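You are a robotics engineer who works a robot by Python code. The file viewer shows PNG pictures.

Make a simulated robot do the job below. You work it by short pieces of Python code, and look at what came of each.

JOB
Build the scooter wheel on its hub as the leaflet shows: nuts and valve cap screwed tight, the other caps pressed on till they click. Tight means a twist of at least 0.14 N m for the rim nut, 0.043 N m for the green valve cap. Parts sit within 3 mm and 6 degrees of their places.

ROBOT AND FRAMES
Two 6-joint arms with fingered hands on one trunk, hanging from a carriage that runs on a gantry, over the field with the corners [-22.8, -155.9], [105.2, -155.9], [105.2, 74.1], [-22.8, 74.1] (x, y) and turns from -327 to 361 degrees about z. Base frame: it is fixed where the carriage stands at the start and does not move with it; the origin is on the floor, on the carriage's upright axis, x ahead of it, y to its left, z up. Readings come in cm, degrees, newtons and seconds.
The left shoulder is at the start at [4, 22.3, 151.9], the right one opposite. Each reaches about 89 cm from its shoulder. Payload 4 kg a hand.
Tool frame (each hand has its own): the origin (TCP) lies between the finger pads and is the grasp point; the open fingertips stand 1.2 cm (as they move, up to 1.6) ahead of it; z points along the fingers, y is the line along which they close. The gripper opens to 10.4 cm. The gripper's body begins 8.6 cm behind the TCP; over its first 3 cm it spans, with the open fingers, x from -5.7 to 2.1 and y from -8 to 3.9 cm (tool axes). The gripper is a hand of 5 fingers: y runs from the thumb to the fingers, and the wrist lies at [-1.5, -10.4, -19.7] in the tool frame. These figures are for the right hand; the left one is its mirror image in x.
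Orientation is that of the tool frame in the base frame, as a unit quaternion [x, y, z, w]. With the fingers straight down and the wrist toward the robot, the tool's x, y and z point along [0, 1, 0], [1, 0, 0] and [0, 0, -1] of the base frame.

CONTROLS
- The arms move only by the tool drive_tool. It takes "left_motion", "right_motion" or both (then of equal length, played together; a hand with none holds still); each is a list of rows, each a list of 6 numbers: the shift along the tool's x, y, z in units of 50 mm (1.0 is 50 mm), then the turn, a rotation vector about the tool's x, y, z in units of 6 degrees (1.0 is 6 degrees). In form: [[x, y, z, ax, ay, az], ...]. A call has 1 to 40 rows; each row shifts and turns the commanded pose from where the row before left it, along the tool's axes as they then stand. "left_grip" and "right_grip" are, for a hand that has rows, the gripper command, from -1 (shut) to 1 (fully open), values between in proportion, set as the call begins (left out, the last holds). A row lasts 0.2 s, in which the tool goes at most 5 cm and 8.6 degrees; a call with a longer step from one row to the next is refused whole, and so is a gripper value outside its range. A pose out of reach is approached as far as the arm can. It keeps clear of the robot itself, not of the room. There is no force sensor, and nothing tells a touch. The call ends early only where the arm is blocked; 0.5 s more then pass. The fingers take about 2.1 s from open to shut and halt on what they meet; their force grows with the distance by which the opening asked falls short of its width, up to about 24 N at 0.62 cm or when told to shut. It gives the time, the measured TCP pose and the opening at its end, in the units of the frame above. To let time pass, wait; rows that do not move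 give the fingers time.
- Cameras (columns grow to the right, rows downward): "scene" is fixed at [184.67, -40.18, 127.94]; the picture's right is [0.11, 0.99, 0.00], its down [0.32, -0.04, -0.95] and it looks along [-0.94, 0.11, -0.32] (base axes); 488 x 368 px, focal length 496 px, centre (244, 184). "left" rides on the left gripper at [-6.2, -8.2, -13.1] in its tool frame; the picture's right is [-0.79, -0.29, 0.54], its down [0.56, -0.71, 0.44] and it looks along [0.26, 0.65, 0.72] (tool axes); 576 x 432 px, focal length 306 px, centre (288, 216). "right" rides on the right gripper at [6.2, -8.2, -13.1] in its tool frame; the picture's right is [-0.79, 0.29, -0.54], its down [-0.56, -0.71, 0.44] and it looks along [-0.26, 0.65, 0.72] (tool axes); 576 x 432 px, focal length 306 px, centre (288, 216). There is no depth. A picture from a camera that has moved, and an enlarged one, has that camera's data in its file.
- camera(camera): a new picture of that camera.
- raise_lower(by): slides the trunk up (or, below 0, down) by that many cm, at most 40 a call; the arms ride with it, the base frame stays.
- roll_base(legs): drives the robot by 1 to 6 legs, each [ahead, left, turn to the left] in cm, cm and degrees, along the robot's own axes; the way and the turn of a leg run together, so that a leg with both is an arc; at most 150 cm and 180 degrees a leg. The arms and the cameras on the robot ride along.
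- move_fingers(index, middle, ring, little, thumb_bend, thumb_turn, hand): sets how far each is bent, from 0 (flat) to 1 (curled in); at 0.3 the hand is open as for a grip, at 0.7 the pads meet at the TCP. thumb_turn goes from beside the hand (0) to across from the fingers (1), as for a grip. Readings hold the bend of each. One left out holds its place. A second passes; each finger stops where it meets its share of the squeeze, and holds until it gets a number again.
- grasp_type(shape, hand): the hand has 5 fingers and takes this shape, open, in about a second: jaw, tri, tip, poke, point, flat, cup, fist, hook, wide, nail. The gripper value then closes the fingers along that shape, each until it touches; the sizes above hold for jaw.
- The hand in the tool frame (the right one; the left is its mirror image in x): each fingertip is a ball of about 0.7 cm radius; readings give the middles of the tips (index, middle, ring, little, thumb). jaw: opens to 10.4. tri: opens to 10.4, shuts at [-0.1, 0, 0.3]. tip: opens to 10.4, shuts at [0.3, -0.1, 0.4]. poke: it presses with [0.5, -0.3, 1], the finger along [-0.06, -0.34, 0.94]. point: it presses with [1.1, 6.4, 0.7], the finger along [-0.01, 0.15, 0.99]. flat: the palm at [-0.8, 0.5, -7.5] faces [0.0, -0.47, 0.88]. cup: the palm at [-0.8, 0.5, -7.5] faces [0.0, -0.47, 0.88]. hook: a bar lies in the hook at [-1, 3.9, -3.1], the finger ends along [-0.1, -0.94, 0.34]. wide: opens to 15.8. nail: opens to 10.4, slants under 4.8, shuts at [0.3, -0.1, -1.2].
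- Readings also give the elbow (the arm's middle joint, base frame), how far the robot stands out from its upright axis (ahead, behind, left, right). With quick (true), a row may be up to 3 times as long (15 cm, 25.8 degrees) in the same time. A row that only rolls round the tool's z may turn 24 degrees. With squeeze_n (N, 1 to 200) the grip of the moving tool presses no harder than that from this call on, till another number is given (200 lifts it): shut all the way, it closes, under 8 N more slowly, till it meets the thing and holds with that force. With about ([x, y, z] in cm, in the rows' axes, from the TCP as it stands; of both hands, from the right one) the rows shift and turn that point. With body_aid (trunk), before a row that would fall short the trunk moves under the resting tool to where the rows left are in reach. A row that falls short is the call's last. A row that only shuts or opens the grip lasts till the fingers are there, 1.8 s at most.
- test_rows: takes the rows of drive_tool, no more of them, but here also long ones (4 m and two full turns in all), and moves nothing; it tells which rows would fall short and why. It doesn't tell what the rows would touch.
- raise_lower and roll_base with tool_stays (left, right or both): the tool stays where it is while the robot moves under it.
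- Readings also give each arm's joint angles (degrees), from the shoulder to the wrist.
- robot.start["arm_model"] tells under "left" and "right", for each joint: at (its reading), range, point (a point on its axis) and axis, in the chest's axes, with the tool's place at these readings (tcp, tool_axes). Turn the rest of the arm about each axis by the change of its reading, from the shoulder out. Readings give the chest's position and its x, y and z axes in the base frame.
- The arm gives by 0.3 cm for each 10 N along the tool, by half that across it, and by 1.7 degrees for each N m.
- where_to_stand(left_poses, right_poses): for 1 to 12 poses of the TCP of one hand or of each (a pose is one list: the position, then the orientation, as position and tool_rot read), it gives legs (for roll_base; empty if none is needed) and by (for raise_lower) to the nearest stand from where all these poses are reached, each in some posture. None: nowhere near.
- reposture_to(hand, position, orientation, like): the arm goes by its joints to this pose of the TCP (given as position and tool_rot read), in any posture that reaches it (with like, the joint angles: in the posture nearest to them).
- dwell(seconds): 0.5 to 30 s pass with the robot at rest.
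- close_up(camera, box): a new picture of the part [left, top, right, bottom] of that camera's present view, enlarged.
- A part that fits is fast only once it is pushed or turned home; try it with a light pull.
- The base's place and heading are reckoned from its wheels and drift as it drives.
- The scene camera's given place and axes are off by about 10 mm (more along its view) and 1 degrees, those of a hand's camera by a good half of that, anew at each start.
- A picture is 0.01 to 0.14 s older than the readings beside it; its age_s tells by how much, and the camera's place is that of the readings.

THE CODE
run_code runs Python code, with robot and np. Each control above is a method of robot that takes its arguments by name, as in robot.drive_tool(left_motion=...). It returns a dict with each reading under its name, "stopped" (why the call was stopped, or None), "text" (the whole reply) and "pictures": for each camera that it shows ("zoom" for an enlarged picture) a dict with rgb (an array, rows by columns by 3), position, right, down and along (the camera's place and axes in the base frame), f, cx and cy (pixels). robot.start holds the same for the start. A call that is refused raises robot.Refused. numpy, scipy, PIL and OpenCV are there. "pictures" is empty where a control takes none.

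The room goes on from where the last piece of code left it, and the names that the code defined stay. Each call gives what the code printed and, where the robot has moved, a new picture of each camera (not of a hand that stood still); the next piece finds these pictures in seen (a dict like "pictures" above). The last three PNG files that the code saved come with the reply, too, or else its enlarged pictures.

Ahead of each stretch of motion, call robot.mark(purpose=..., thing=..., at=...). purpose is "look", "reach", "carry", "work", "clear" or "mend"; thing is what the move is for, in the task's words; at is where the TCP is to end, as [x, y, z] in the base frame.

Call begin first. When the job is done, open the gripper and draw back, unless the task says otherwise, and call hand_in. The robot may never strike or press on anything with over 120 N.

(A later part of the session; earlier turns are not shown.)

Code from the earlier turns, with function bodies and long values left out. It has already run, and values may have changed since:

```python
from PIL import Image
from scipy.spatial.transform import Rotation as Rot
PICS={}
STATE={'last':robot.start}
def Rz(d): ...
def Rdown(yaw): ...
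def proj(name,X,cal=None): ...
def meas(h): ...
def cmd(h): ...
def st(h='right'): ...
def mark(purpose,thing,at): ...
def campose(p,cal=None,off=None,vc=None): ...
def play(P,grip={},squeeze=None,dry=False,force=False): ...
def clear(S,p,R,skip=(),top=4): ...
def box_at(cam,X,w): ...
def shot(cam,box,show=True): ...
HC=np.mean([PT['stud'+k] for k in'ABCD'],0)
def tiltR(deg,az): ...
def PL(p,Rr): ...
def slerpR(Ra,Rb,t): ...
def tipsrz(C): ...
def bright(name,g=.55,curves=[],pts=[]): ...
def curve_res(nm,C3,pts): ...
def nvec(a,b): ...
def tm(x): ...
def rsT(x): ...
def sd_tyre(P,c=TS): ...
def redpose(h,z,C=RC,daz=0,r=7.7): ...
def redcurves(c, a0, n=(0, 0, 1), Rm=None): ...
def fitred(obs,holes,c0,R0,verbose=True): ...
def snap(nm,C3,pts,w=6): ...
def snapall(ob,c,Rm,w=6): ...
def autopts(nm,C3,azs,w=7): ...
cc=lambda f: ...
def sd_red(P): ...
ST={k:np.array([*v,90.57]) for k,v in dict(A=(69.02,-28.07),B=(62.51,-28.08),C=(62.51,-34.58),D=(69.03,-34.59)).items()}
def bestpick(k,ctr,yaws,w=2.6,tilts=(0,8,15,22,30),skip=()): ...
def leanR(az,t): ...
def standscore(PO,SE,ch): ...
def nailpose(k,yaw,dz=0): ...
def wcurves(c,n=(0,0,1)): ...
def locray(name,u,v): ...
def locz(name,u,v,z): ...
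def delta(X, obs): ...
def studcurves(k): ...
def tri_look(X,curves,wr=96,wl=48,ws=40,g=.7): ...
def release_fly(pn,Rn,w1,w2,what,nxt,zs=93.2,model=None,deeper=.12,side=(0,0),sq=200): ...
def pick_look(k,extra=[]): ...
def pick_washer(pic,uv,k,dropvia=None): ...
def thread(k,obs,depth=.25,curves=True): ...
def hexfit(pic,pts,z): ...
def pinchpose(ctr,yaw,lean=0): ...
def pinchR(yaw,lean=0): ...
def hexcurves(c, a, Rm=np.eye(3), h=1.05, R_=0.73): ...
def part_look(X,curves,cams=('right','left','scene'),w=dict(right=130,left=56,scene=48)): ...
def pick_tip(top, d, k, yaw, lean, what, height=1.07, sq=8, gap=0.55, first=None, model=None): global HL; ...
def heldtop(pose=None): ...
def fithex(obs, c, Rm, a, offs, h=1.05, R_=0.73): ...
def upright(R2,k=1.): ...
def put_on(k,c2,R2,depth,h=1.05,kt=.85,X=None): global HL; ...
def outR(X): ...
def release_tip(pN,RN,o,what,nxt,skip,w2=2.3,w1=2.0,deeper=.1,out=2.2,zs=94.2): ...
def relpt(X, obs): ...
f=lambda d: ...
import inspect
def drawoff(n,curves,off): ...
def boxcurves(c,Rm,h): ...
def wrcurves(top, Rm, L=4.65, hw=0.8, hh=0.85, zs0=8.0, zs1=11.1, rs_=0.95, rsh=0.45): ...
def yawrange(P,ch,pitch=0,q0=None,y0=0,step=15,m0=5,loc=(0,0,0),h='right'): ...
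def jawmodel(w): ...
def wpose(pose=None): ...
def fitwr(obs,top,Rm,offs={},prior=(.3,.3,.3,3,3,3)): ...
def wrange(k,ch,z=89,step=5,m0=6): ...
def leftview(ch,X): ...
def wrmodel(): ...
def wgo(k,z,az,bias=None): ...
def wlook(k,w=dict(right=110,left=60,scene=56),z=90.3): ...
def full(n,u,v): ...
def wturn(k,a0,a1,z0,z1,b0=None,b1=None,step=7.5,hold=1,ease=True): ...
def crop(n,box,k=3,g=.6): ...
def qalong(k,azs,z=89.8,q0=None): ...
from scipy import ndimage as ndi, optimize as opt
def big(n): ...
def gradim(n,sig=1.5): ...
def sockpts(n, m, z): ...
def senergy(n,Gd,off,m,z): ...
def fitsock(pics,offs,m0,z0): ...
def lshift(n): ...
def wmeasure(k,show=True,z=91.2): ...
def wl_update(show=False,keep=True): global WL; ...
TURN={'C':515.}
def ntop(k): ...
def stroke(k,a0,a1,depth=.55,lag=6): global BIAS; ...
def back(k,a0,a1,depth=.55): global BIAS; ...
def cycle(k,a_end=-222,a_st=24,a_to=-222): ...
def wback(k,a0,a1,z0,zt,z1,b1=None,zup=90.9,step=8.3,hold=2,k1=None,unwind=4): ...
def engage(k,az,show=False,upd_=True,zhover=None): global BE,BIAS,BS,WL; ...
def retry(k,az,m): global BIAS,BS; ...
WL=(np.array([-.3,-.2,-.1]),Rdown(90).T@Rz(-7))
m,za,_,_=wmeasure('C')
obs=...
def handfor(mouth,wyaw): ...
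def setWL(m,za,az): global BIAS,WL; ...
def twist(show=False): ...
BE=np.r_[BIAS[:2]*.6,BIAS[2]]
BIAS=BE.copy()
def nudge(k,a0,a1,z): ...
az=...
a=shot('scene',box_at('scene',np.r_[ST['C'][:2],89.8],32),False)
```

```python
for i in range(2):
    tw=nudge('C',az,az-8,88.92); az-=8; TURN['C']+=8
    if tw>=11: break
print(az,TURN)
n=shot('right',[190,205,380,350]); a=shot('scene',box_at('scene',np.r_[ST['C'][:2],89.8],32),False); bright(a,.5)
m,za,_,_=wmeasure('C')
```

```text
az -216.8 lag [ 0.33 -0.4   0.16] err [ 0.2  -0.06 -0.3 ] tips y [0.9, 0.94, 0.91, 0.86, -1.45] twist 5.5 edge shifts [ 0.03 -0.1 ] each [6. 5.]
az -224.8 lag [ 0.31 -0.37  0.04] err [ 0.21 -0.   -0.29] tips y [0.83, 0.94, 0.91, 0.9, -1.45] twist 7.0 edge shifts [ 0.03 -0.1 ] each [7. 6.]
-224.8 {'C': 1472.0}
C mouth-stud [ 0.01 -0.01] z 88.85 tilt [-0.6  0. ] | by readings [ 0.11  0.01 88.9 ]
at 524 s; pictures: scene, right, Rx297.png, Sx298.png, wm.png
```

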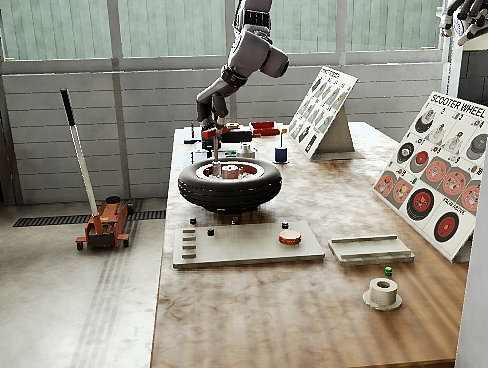

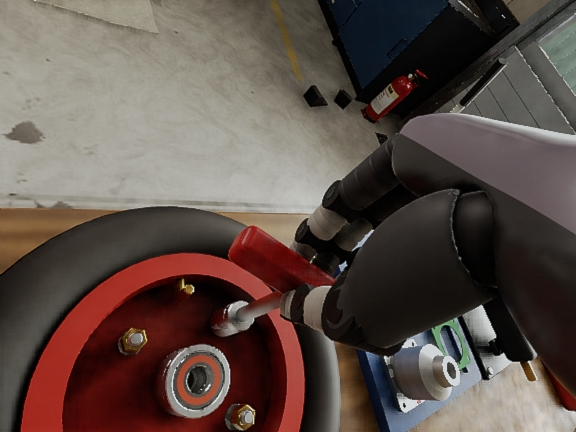

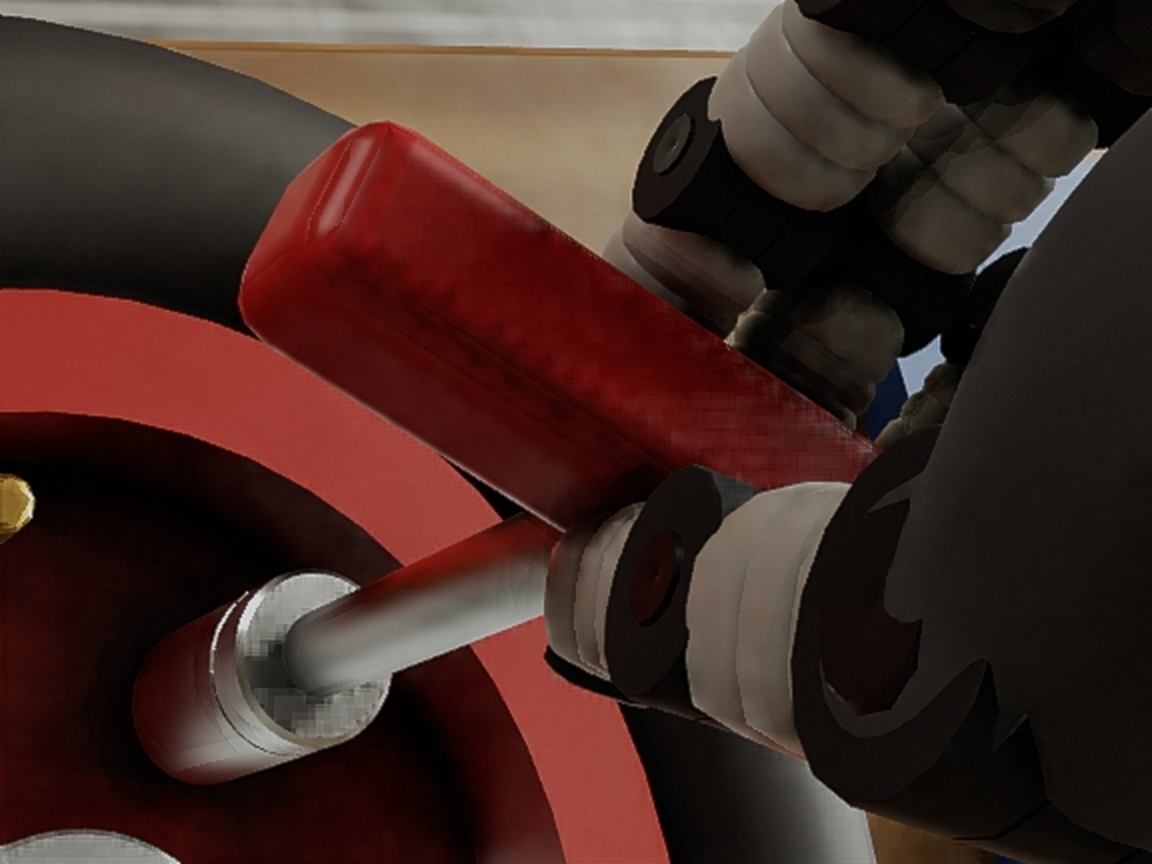

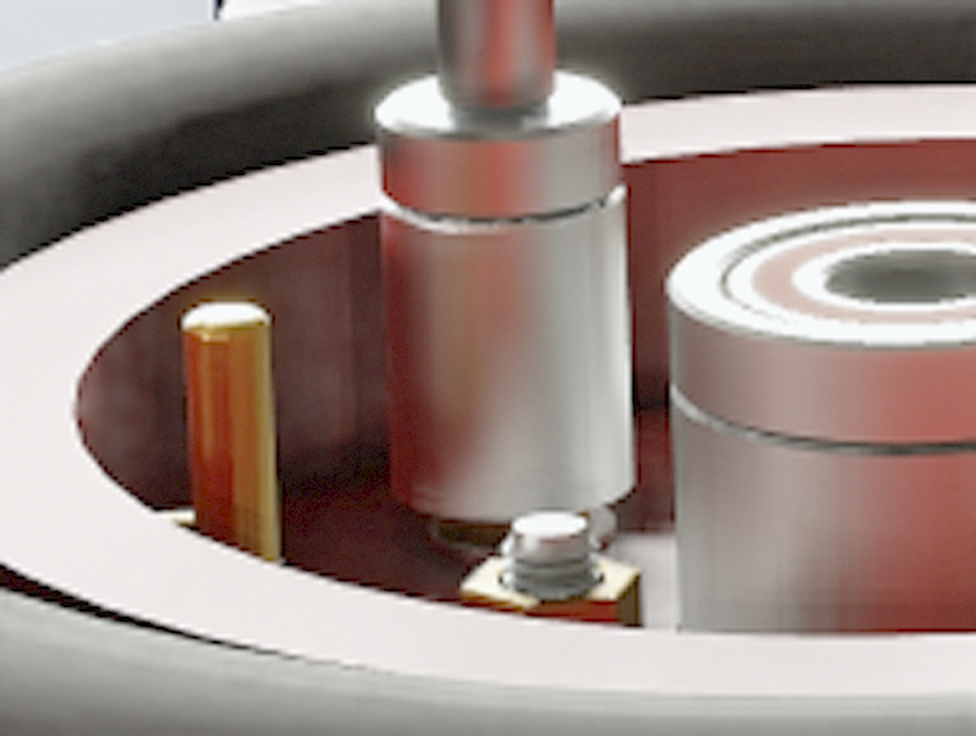

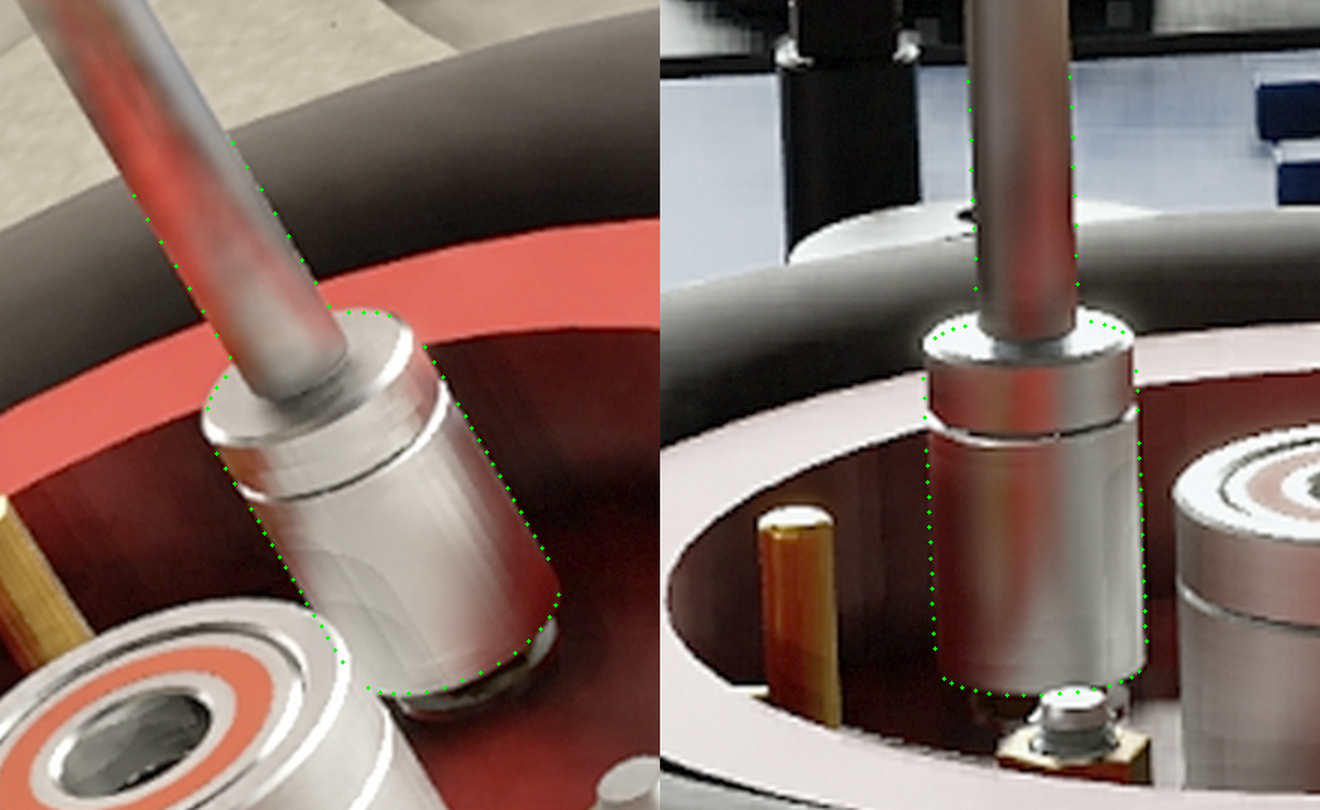

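```python
def ntop(k): return 90.1-.125*min(TURN[k],1440)/360
def engage(k,az,show=False,match=None,fixz=False):
    # from the hover: centre by the pictures, lower 3.5 mm, check
    global BIAS
    m,za,_,_=wmeasure(k,show); d=m[:2]-ST[k][:2]; zt=ntop(k)
    if np.linalg.norm(d)>.55: raise RuntimeError('far off')
    if match is not None: az=match-twist()
    if fixz: BIAS=BIAS+[0,0,np.clip(m[2]-(zt+.35),-.12,.12)]
    BIAS=BIAS+np.r_[d,0]
    Z=([zt+.3]*2 if np.linalg.norm(d)>.15 else [zt+.3] if np.linalg.norm(d)>.05 or match is not None else [])+[zt+.15,zt-.08,zt-.3,zt-.3]
    play({'right':[wgo(k,z,az) for z in Z]}); m,za,_,_=wmeasure(k,show); print('BIAS',BIAS.round(2),'az',az)
    return m[2]<zt-.13,az,m
wback('C',-224.8,-96.5,88.92,ntop('C'),ntop('C')+.35,BIAS,zup=ntop('C')+.7,hold=1,unwind=8)
ok,az,m=engage('C',-96.5,True,match=-93.3); print(ok)
```

```text
right t 528.1 pos [ 62.79 -34.42 101.5 ] err [ 0.19 -0.05 -0.08] roterr [ 0.35 -0.76 -0.33] w 0.57 bend [0.68, 0.69, 0.7, 0.71, 0.65, 1.0] 
  tips [[0.58, 1.02, 0.45], [-0.95, 0.94, 0.38], [-2.58, 0.75, -0.01], [-4.39, 0.51, -1.21], [-0.04, -1.32, 0.38]] q [-51.8, 35.4, 0.0, 111.6, 1.8, -22.5, 33.8]
C mouth-stud [0.2  0.05] z 89.92 tilt [-0.7 -1.5] | by readings [ 0.16 -0.03 90.13]
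twist 0.0 edge shifts [-0.12 -0.24] each [0.5 0. ]
C mouth-stud [-0.01 -0.01] z 89.3 tilt [-0.8 -1.2] | by readings [ 0.06 -0.06 89.41]
BIAS [ 0.38  0.1  -0.26] az -93.3
True
at 529 s; pictures: scene, right, wm.png
```

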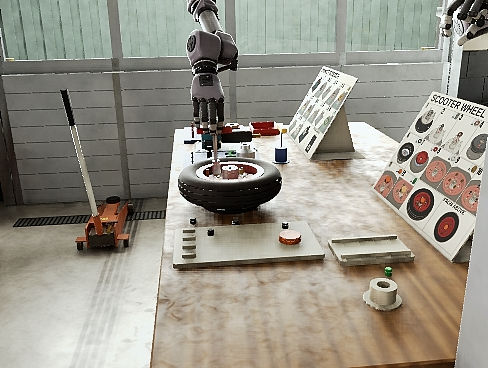

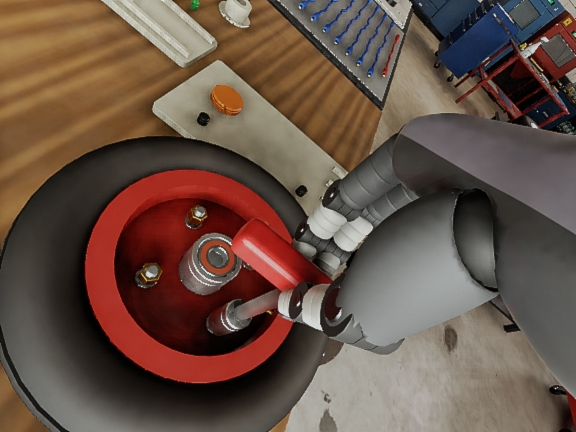

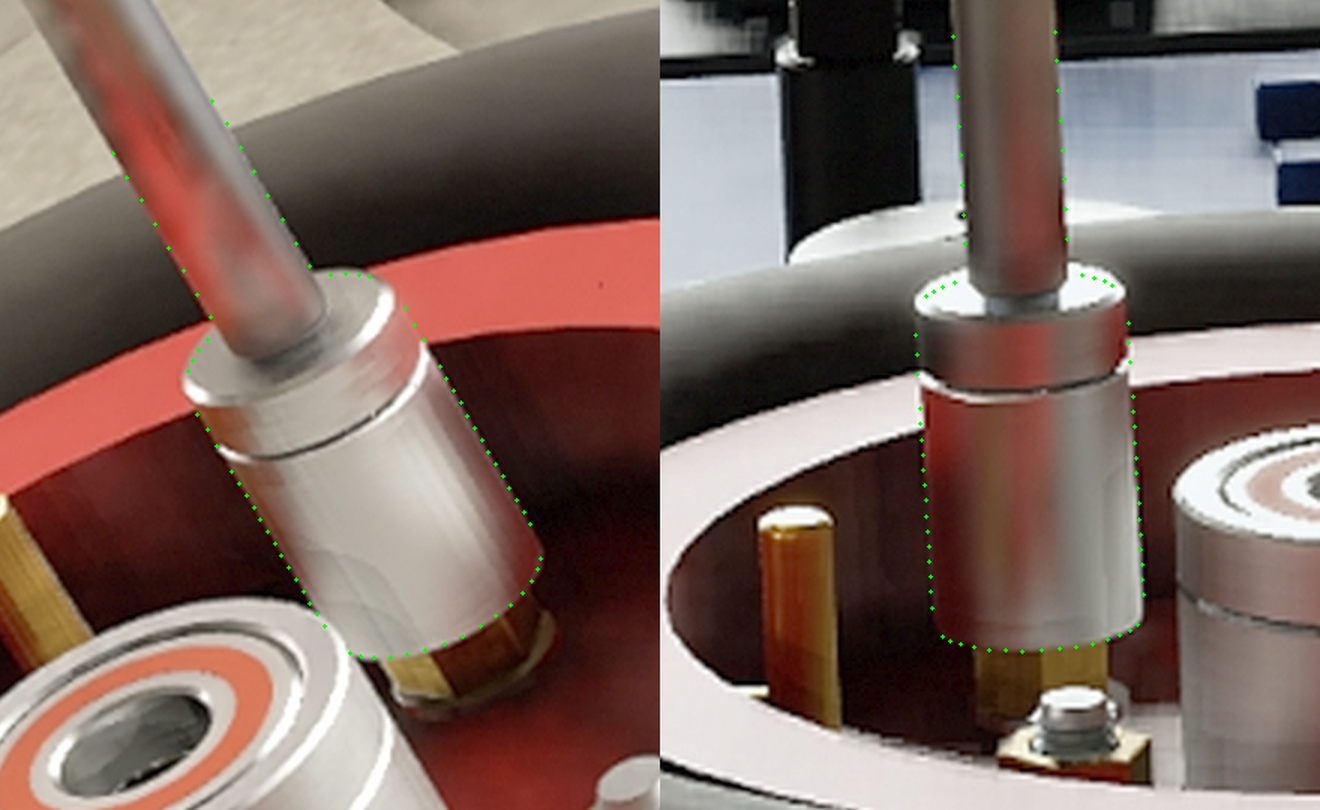

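```python
play({'right':[wgo('C',z,az) for z in (89.1,88.95)]})
def nutaz(k,z=88.75):
    a=shot('scene',box_at('scene',np.r_[ST[k][:2],89.8],32),False); return a
PP=[]
for d in (18,8,8,8,8,8):
    tw=nudge('C',az,az-d,88.95); az-=d; PP.append(nutaz('C'))
    if tw>=12: break
print(az)
Image.fromarray(np.hstack([crop(n,(410,470,630,570),1,.4) for n in PP])).resize((220*len(PP)*1,100*1)).save('cmpS.png')
n=shot('right',[190,205,380,350])
```

```text
az -111.3 lag [ 0.03 -0.48  0.18] err [ 0.15  0.03 -0.17] tips y [0.84, 0.94, 0.94, 0.61, -1.49] twist 7.5 edge shifts [-0.19 -0.31] each [8.  7.5]
az -119.3 lag [-0.05 -0.48  0.23] err [ 0.09 -0.01 -0.31] tips y [0.84, 0.94, 0.94, 0.61, -1.49] twist 7.5 edge shifts [-0.01 -0.15] each [7.  7.5]
az -127.3 lag [ 0.11 -0.19  0.14] err [ 0.09  0.01 -0.31] tips y [0.84, 0.94, 0.94, 0.72, -1.49] twist 8.5 edge shifts [-0.13 -0.27] each [8.  8.5]
az -135.3 lag [-0.16 -0.54  0.3 ] err [ 0.19  0.   -0.24] tips y [0.73, 0.94, 1.16, 0.92, -1.6] twist 10.5 edge shifts [-0.13 -0.28] each [10.5 11.5]
az -143.3 lag [-0.02 -0.17  0.29] err [ 0.21  0.02 -0.24] tips y [0.73, 0.94, 1.16, 0.92, -1.6] twist 12.5 edge shifts [-0.19 -0.33] each [12.  12.5]
-143.3
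at 535 s; pictures: scene, right, cmpS.png, Rx316.png
```

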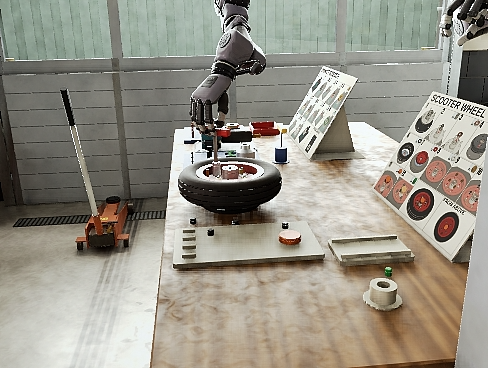

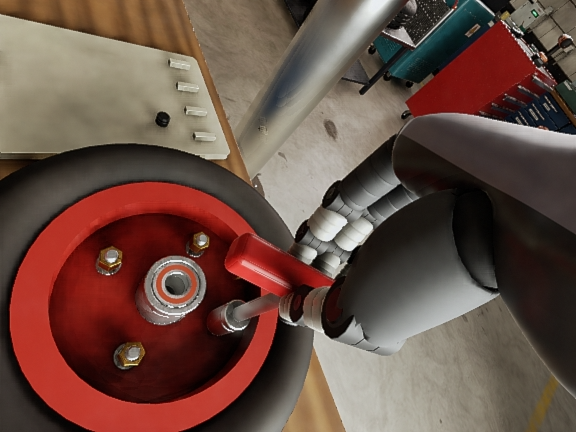

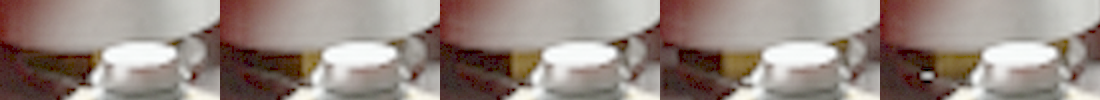

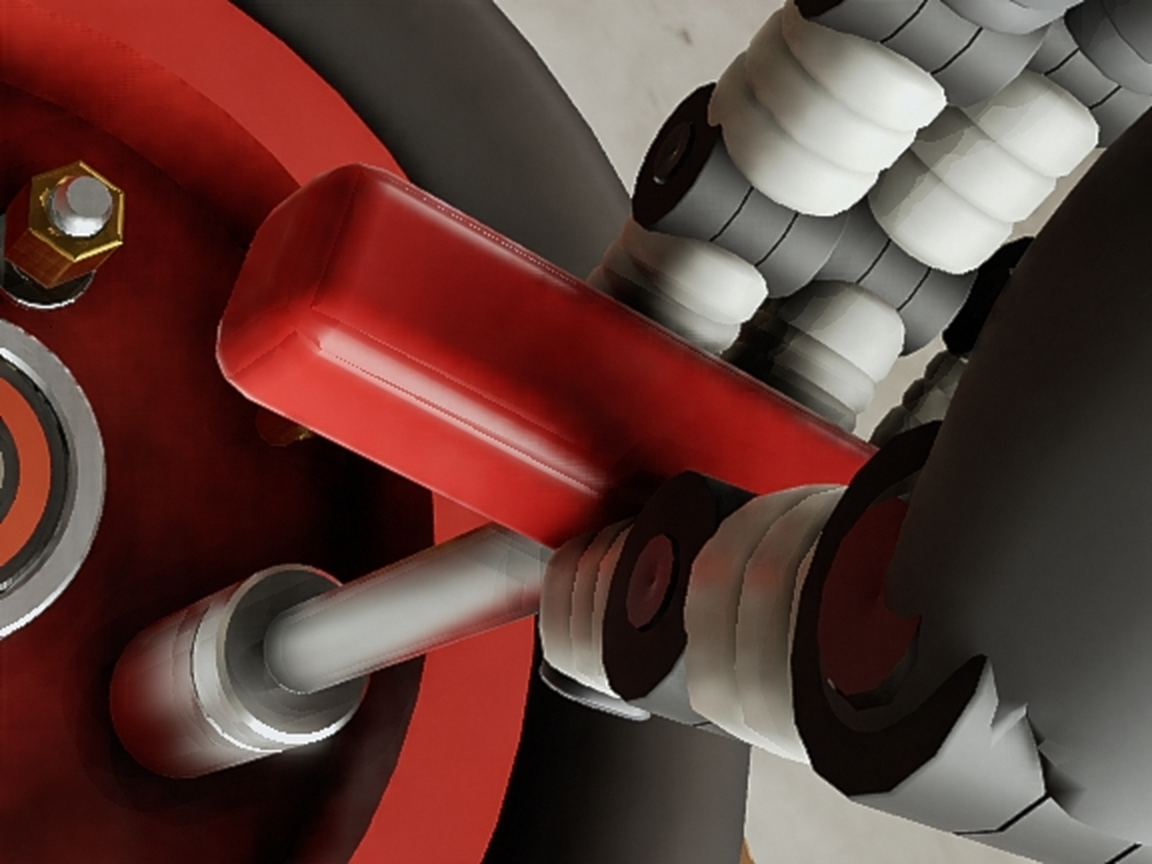

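```python
TW=[]
src=inspect.getsource(twist).replace('np.arange(-.45,.46,.015)','np.arange(-.6,.46,.015)').replace('np.arange(-8,30,.5)','np.arange(-6,36,.5)').replace('[215,205,335,295]','[205,205,335,303]'); exec(src)
PP=[]
for d in (8,8,8,8,8):
    tw=nudge('C',az,az-d,88.95); az-=d; PP.append(nutaz('C'))
    if tw>=19: break
print(az)
Image.fromarray(np.hstack([crop(n,(410,470,630,570),1,.4) for n in PP])).save('cmpS.png')
n=shot('right',[190,205,380,350]); m,za,_,_=wmeasure('C')
```

```text
az -151.3 lag [ 0.04 -0.11  0.46] err [ 0.29  0.09 -0.21] tips y [0.73, 0.94, 1.16, 1.0, -1.6] twist 13.0 edge shifts [-0.16 -0.3 ] each [13. 14.]
az -159.3 lag [ 0.27 -0.25  0.47] err [ 0.16  0.   -0.21] tips y [0.58, 0.94, 1.24, 1.13, -1.73] twist 15.5 edge shifts [-0.1  -0.25] each [15.5 16. ]
az -167.3 lag [ 0.22 -0.23  0.6 ] err [ 0.17  0.02 -0.2 ] tips y [0.58, 0.94, 1.24, 1.24, -1.73] twist 17.5 edge shifts [-0.15 -0.3 ] each [17.5 18. ]
az -175.3 lag [-0.04 -0.34  0.73] err [ 0.29  0.01 -0.21] tips y [0.59, 1.02, 1.44, 1.4, -1.73] twist 21.5 edge shifts [-0.19 -0.34] each [21.  21.5]
-175.3
C mouth-stud [ 0.02 -0.01] z 88.84 tilt [-1.   0.1] | by readings [-0.02 -0.1  89.  ]
at 538 s; pictures: scene, right, cmpS.png, Rx325.png, wm.png
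```

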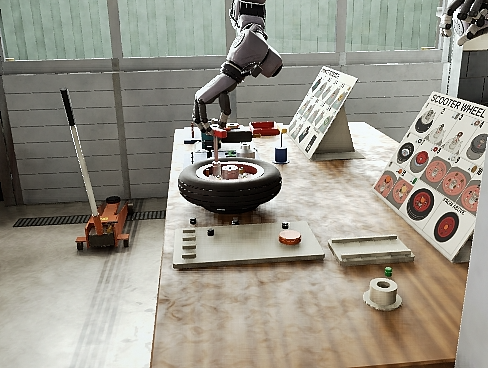

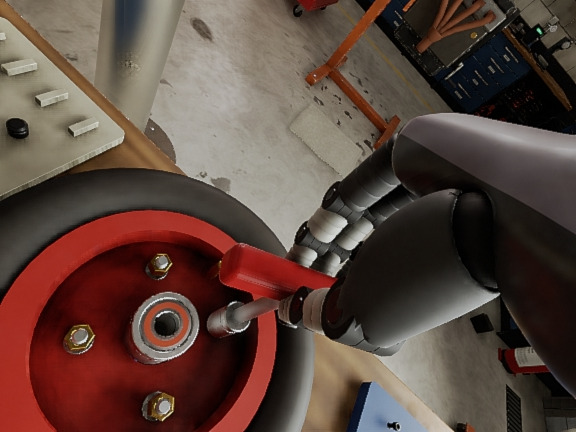

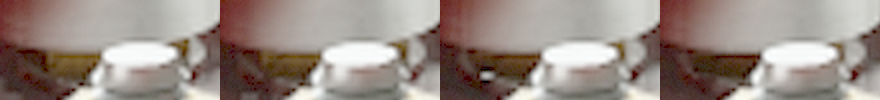

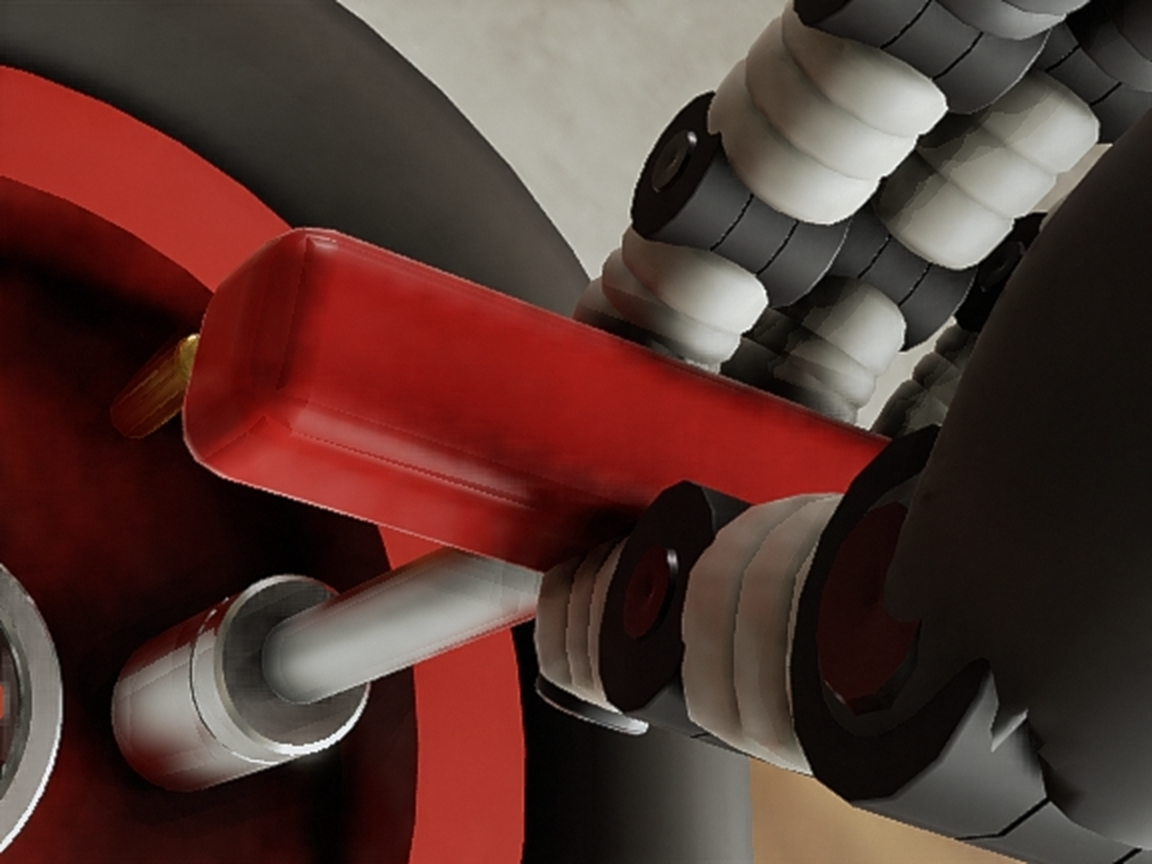

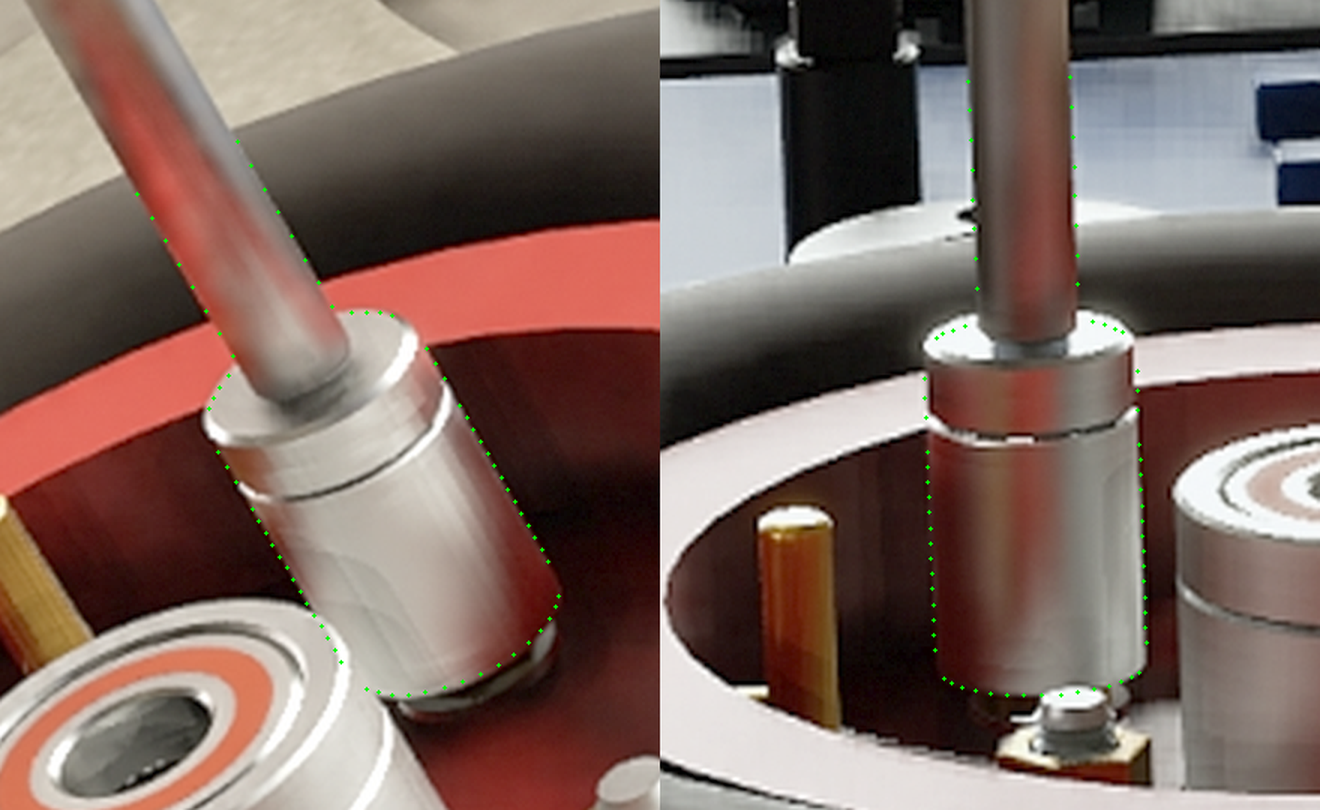

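```python
TIGHT={'C':(21.5,.73)}
_sockpts=sockpts
def visible(P,c):
    d=c-P; ok=np.ones(len(P),bool)
    t=(90.7-P[:,2])/d[:,2]; r=np.linalg.norm((P+d*t[:,None])[:,:2]-HC[:2],axis=1); ok&=~((t>0)&(r>6.8))
    t=(91.4-P[:,2])/d[:,2]; r=np.linalg.norm((P+d*t[:,None])[:,:2]-HC[:2],axis=1); ok&=~((t>0)&(r>10))
    e=d[:,:2]; s=((HC[:2]-P[:,:2])*e).sum(1)/(e*e).sum(1); Q=P+d*s[:,None]; ok&=~((s>0)&(np.linalg.norm(Q[:,:2]-HC[:2],axis=1)<2.1)&(Q[:,2]<92.3))
    return ok
VIS={}
def sockpts(n,m,z):
    P,T,W=_sockpts(n,m,z); c=campose(PICS[n])[0]; v=m+z*1.5-c; v-=z*(v@z); v/=np.linalg.norm(v); s=np.cross(z,v)
    a=np.radians(np.linspace(-55,55,9))[:,None]; r=-v*np.cos(a)+s*np.sin(a); t=v*np.sin(a)+s*np.cos(a)
    P=np.vstack([P,m+z*2.52+r*1.02]); T=np.vstack([T,t]); W=np.r_[W,np.full(9,.0)]
    if n not in VIS: VIS[n]=visible(P-[0,0,.15],c) if PICS[n]['cam']!='right' else np.ones(len(P),bool)
    return P,T,W*VIS[n]
def wmove(k0,a0,z0,k1,a1,unwind,b1,zup=92.4):
    global BIAS
    b0=BIAS; P=[wgo(k0,z0,a0+unwind*t,b0) for t in np.linspace(0,1,int(np.ceil(unwind/7))+1)[1:]]; a0+=unwind
    P+=[wgo(k0,z,a0,b0) for z in (z0+.45,z0+1.05,90.7)]
    n=int(np.ceil(abs(a1-a0)/8.2)); w=np.ones(n+2); w[0]=w[-1]=.35; w[1]=w[-2]=.75; T=np.cumsum(w)/w.sum(); N_=len(T); z1=ntop(k1)+.35
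    for i,t in enumerate(T):
        u=np.clip((i-2)/(N_-8),0,1); u=u*u*(3-2*u); X=ST[k0][:2]+(ST[k1][:2]-ST[k0][:2])*u
        z=min(zup,90.7+(i+1)*.6,z1+.55+(N_-1-i)*.35)
        P.append(handfor(np.r_[X,z]-(b0+(b1-b0)*t),a0+(a1-a0)*t))
    P+=[wgo(k1,z1+.25,a1,b1),wgo(k1,z1,a1,b1),wgo(k1,z1,a1,b1)]
    S_=wrmodel(); print(sorted(sum([clear({'s':S_['socket']},p,R_,skip=('studs','nA','nB','nC','nD'),top=1) for p,R_ in P],[]))[:2])
    play({'right':P}); BIAS=np.array(b1); st('right')
for k in 'ABD': TURN[k]=0.
mark('work','nut',wgo('A',89.6,13.6)[0])
wmove('C',az,88.95,'A',13.6,24,np.array([.3,.09,-.36]))
m,za,_,_=wmeasure('A'); twist()
```

```text
[(0.89, 's', 'red'), (0.89, 's', 'red')]
right t 545.4 pos [ 68.52 -27.99 102.14] err [ 0.16  0.   -0.03] roterr [ 0.32 -0.84 -0.29] w 0.71 bend [0.68, 0.68, 0.67, 0.7, 0.65, 1.0] 
  tips [[0.61, 0.96, 0.37], [-1.05, 1.02, 0.42], [-2.69, 1.1, 0.02], [-4.49, 0.75, -1.15], [-0.09, -1.37, 0.29]] q [-13.7, 33.5, 0.0, 104.1, 68.1, -94.9, -101.9]
A mouth-stud [ 0.12 -0.85] z 90.63 tilt [-1.3  3.4] | by readings [ 0.03 -0.03 90.78]
twist 6.5 edge shifts [-0.07 -0.21] each [6.  6.5]
at 545 s; pictures: scene, right, wm.png
```

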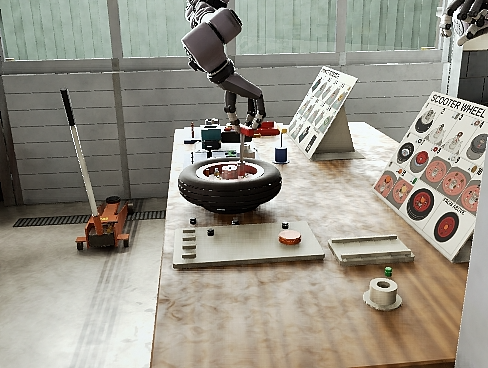

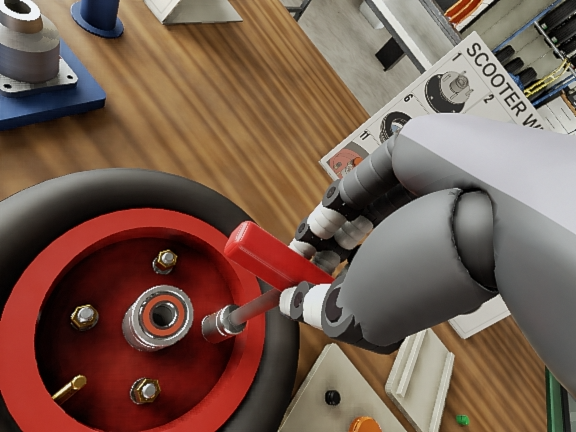

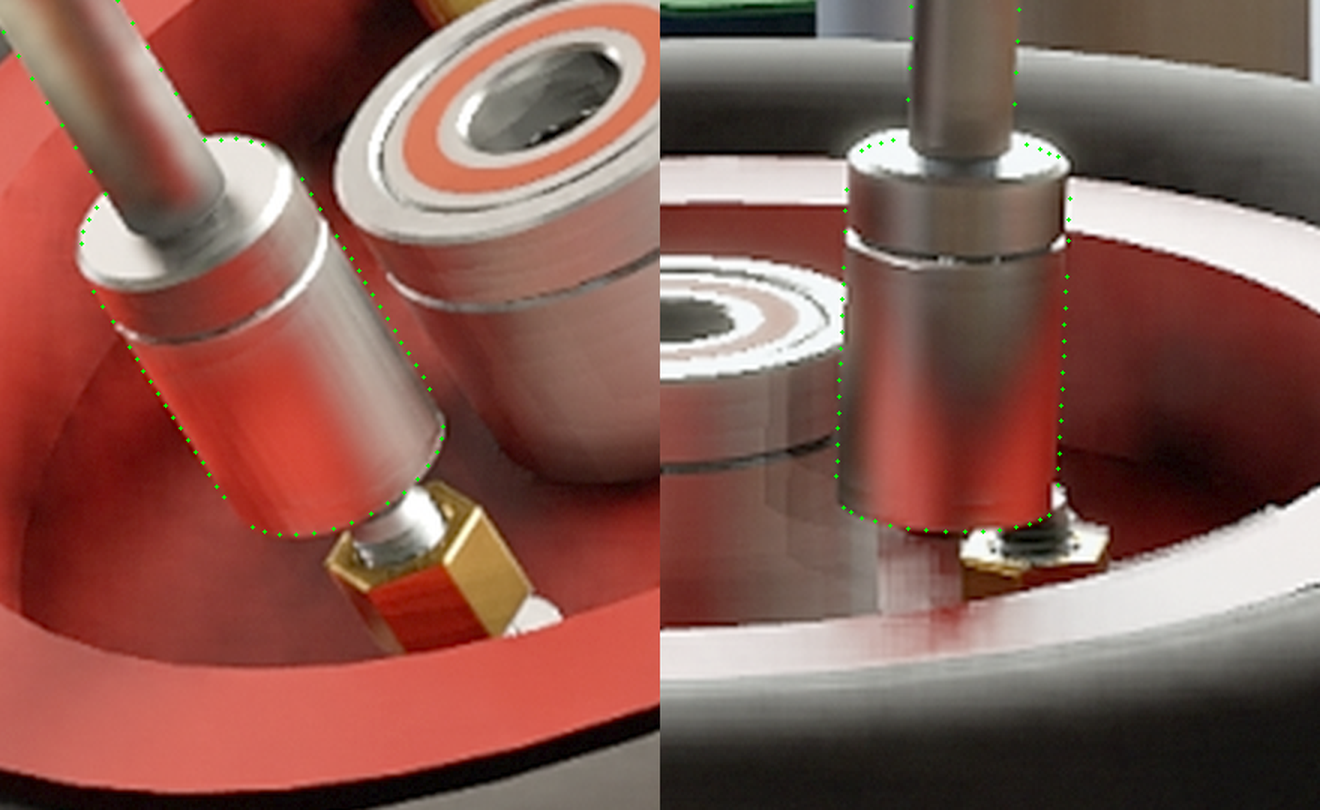

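```python
top,Rm=wpose(meas('right'))
a=shot('scene',box_at('scene',top+[0,0,1],56),False); bright(a,.7)
b=shot('left',box_at('left',top+[0,0,1],80),False); bright(b,.7)
c=shot('right',[190,205,380,350],False); bright(c,.7)
```

```text
at 545 s; pictures: Sx331.png, Lx332.png, Rx333.png
```

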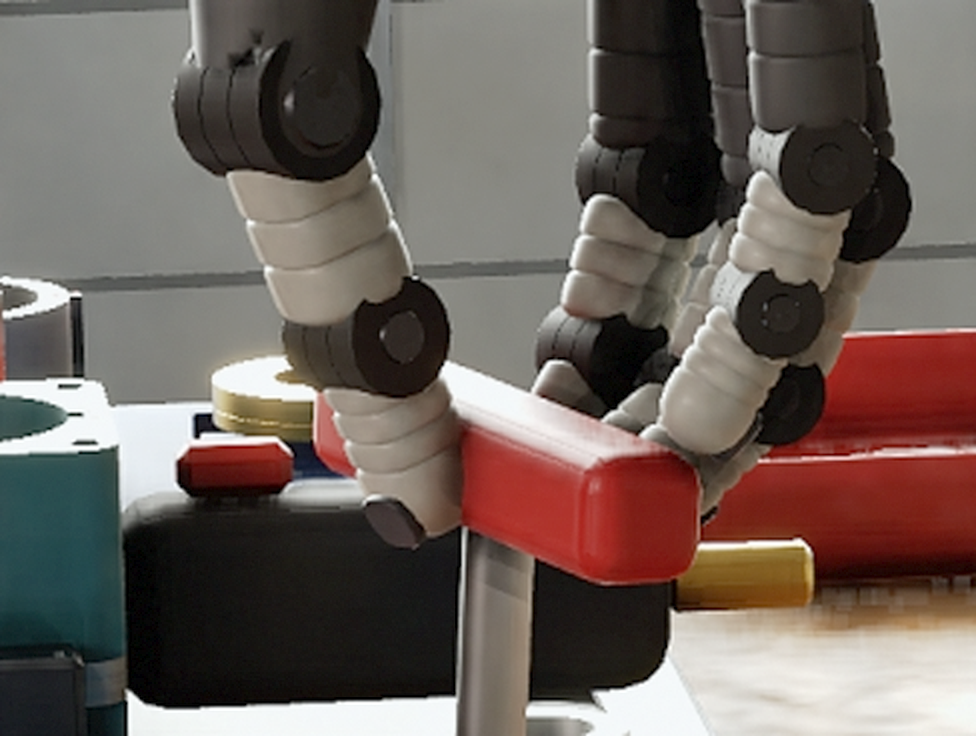

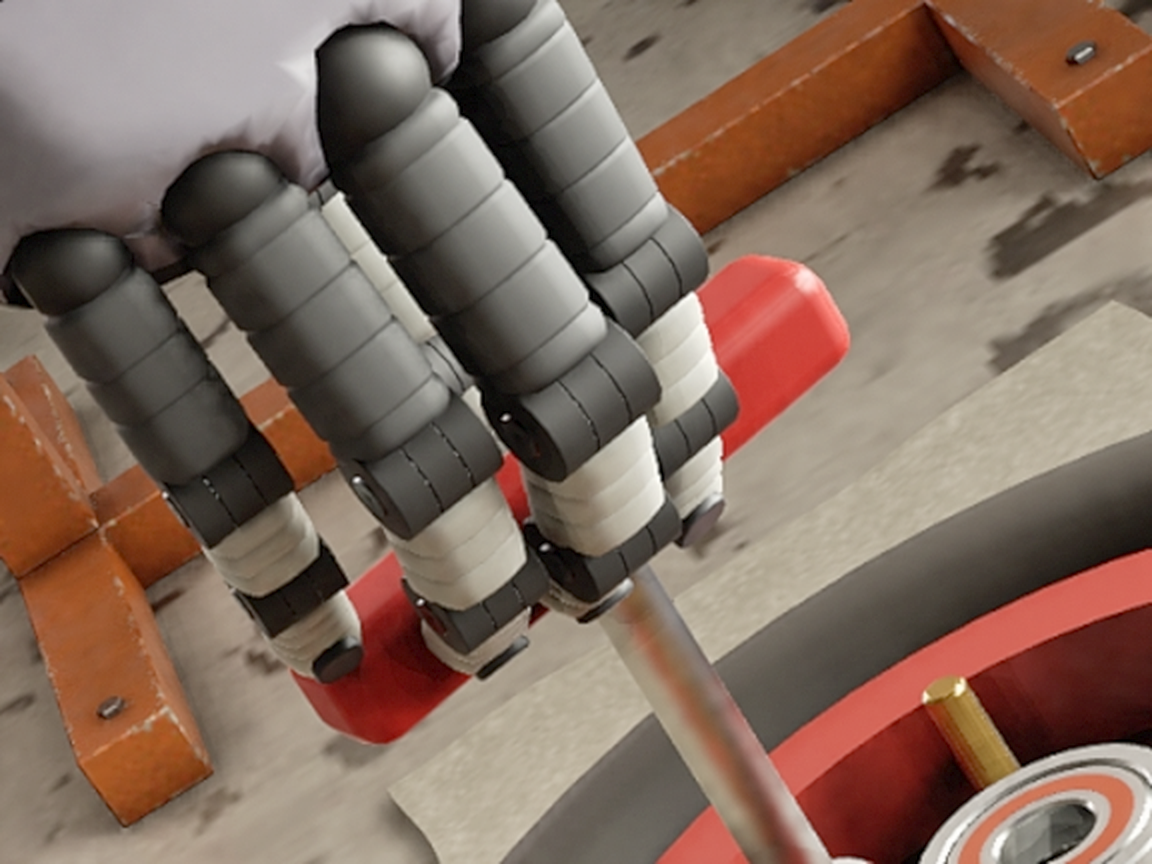

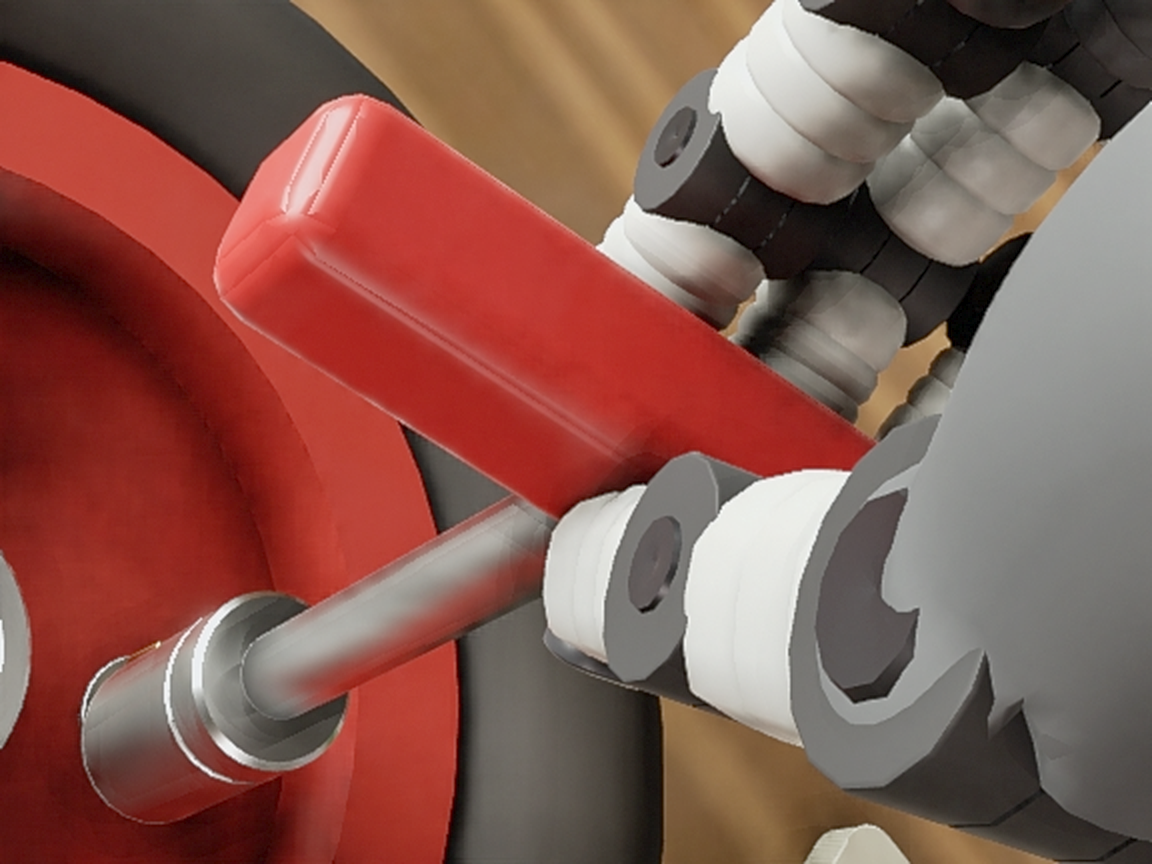

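```python
pc,Rc=cmd('right'); setWL(m,za,19.8); BIAS[2]=-.2
pT,RT=wgo('A',90.95,13.6)
P=[(pc+[0,0,.45],Rc)]+[(pc+[0,0,.45]+(pT-pc-[0,0,.45])*t,slerpR(Rc,RT,t)) for t in(.35,.75,1,1)]
play({'right':P}); m,za,_,_=wmeasure('A',False); twist()
BIAS=BIAS+np.r_[m[:2]-ST['A'][:2],0]
play({'right':[wgo('A',z,13.6) for z in (90.8,90.6,90.45,90.45)]})
ok,az,m=engage('A',13.6,True,fixz=True); print(ok)
```

```text
WL [-0.23 -0.38  0.26] [-0.01 -0.95 11.52] BIAS [ 0.33  0.06 -0.03]
A mouth-stud [-0.11  0.05] z 91.0 tilt [-0.9 -0.5] | by readings [-0.15 -0.   91.19]
twist 1.0 edge shifts [ 0.08 -0.04] each [1.5 1. ]
A mouth-stud [ 0.1 -0. ] z 90.51 tilt [-1.  -0.5] | by readings [ 0.16 -0.01 90.66]
A mouth-stud [0.01 0.02] z 89.72 tilt [-1.2 -0.2] | by readings [ 0.08  0.14 89.81]
BIAS [ 0.32  0.11 -0.14] az 13.6
True
at 549 s; pictures: scene, right, wm.png
```

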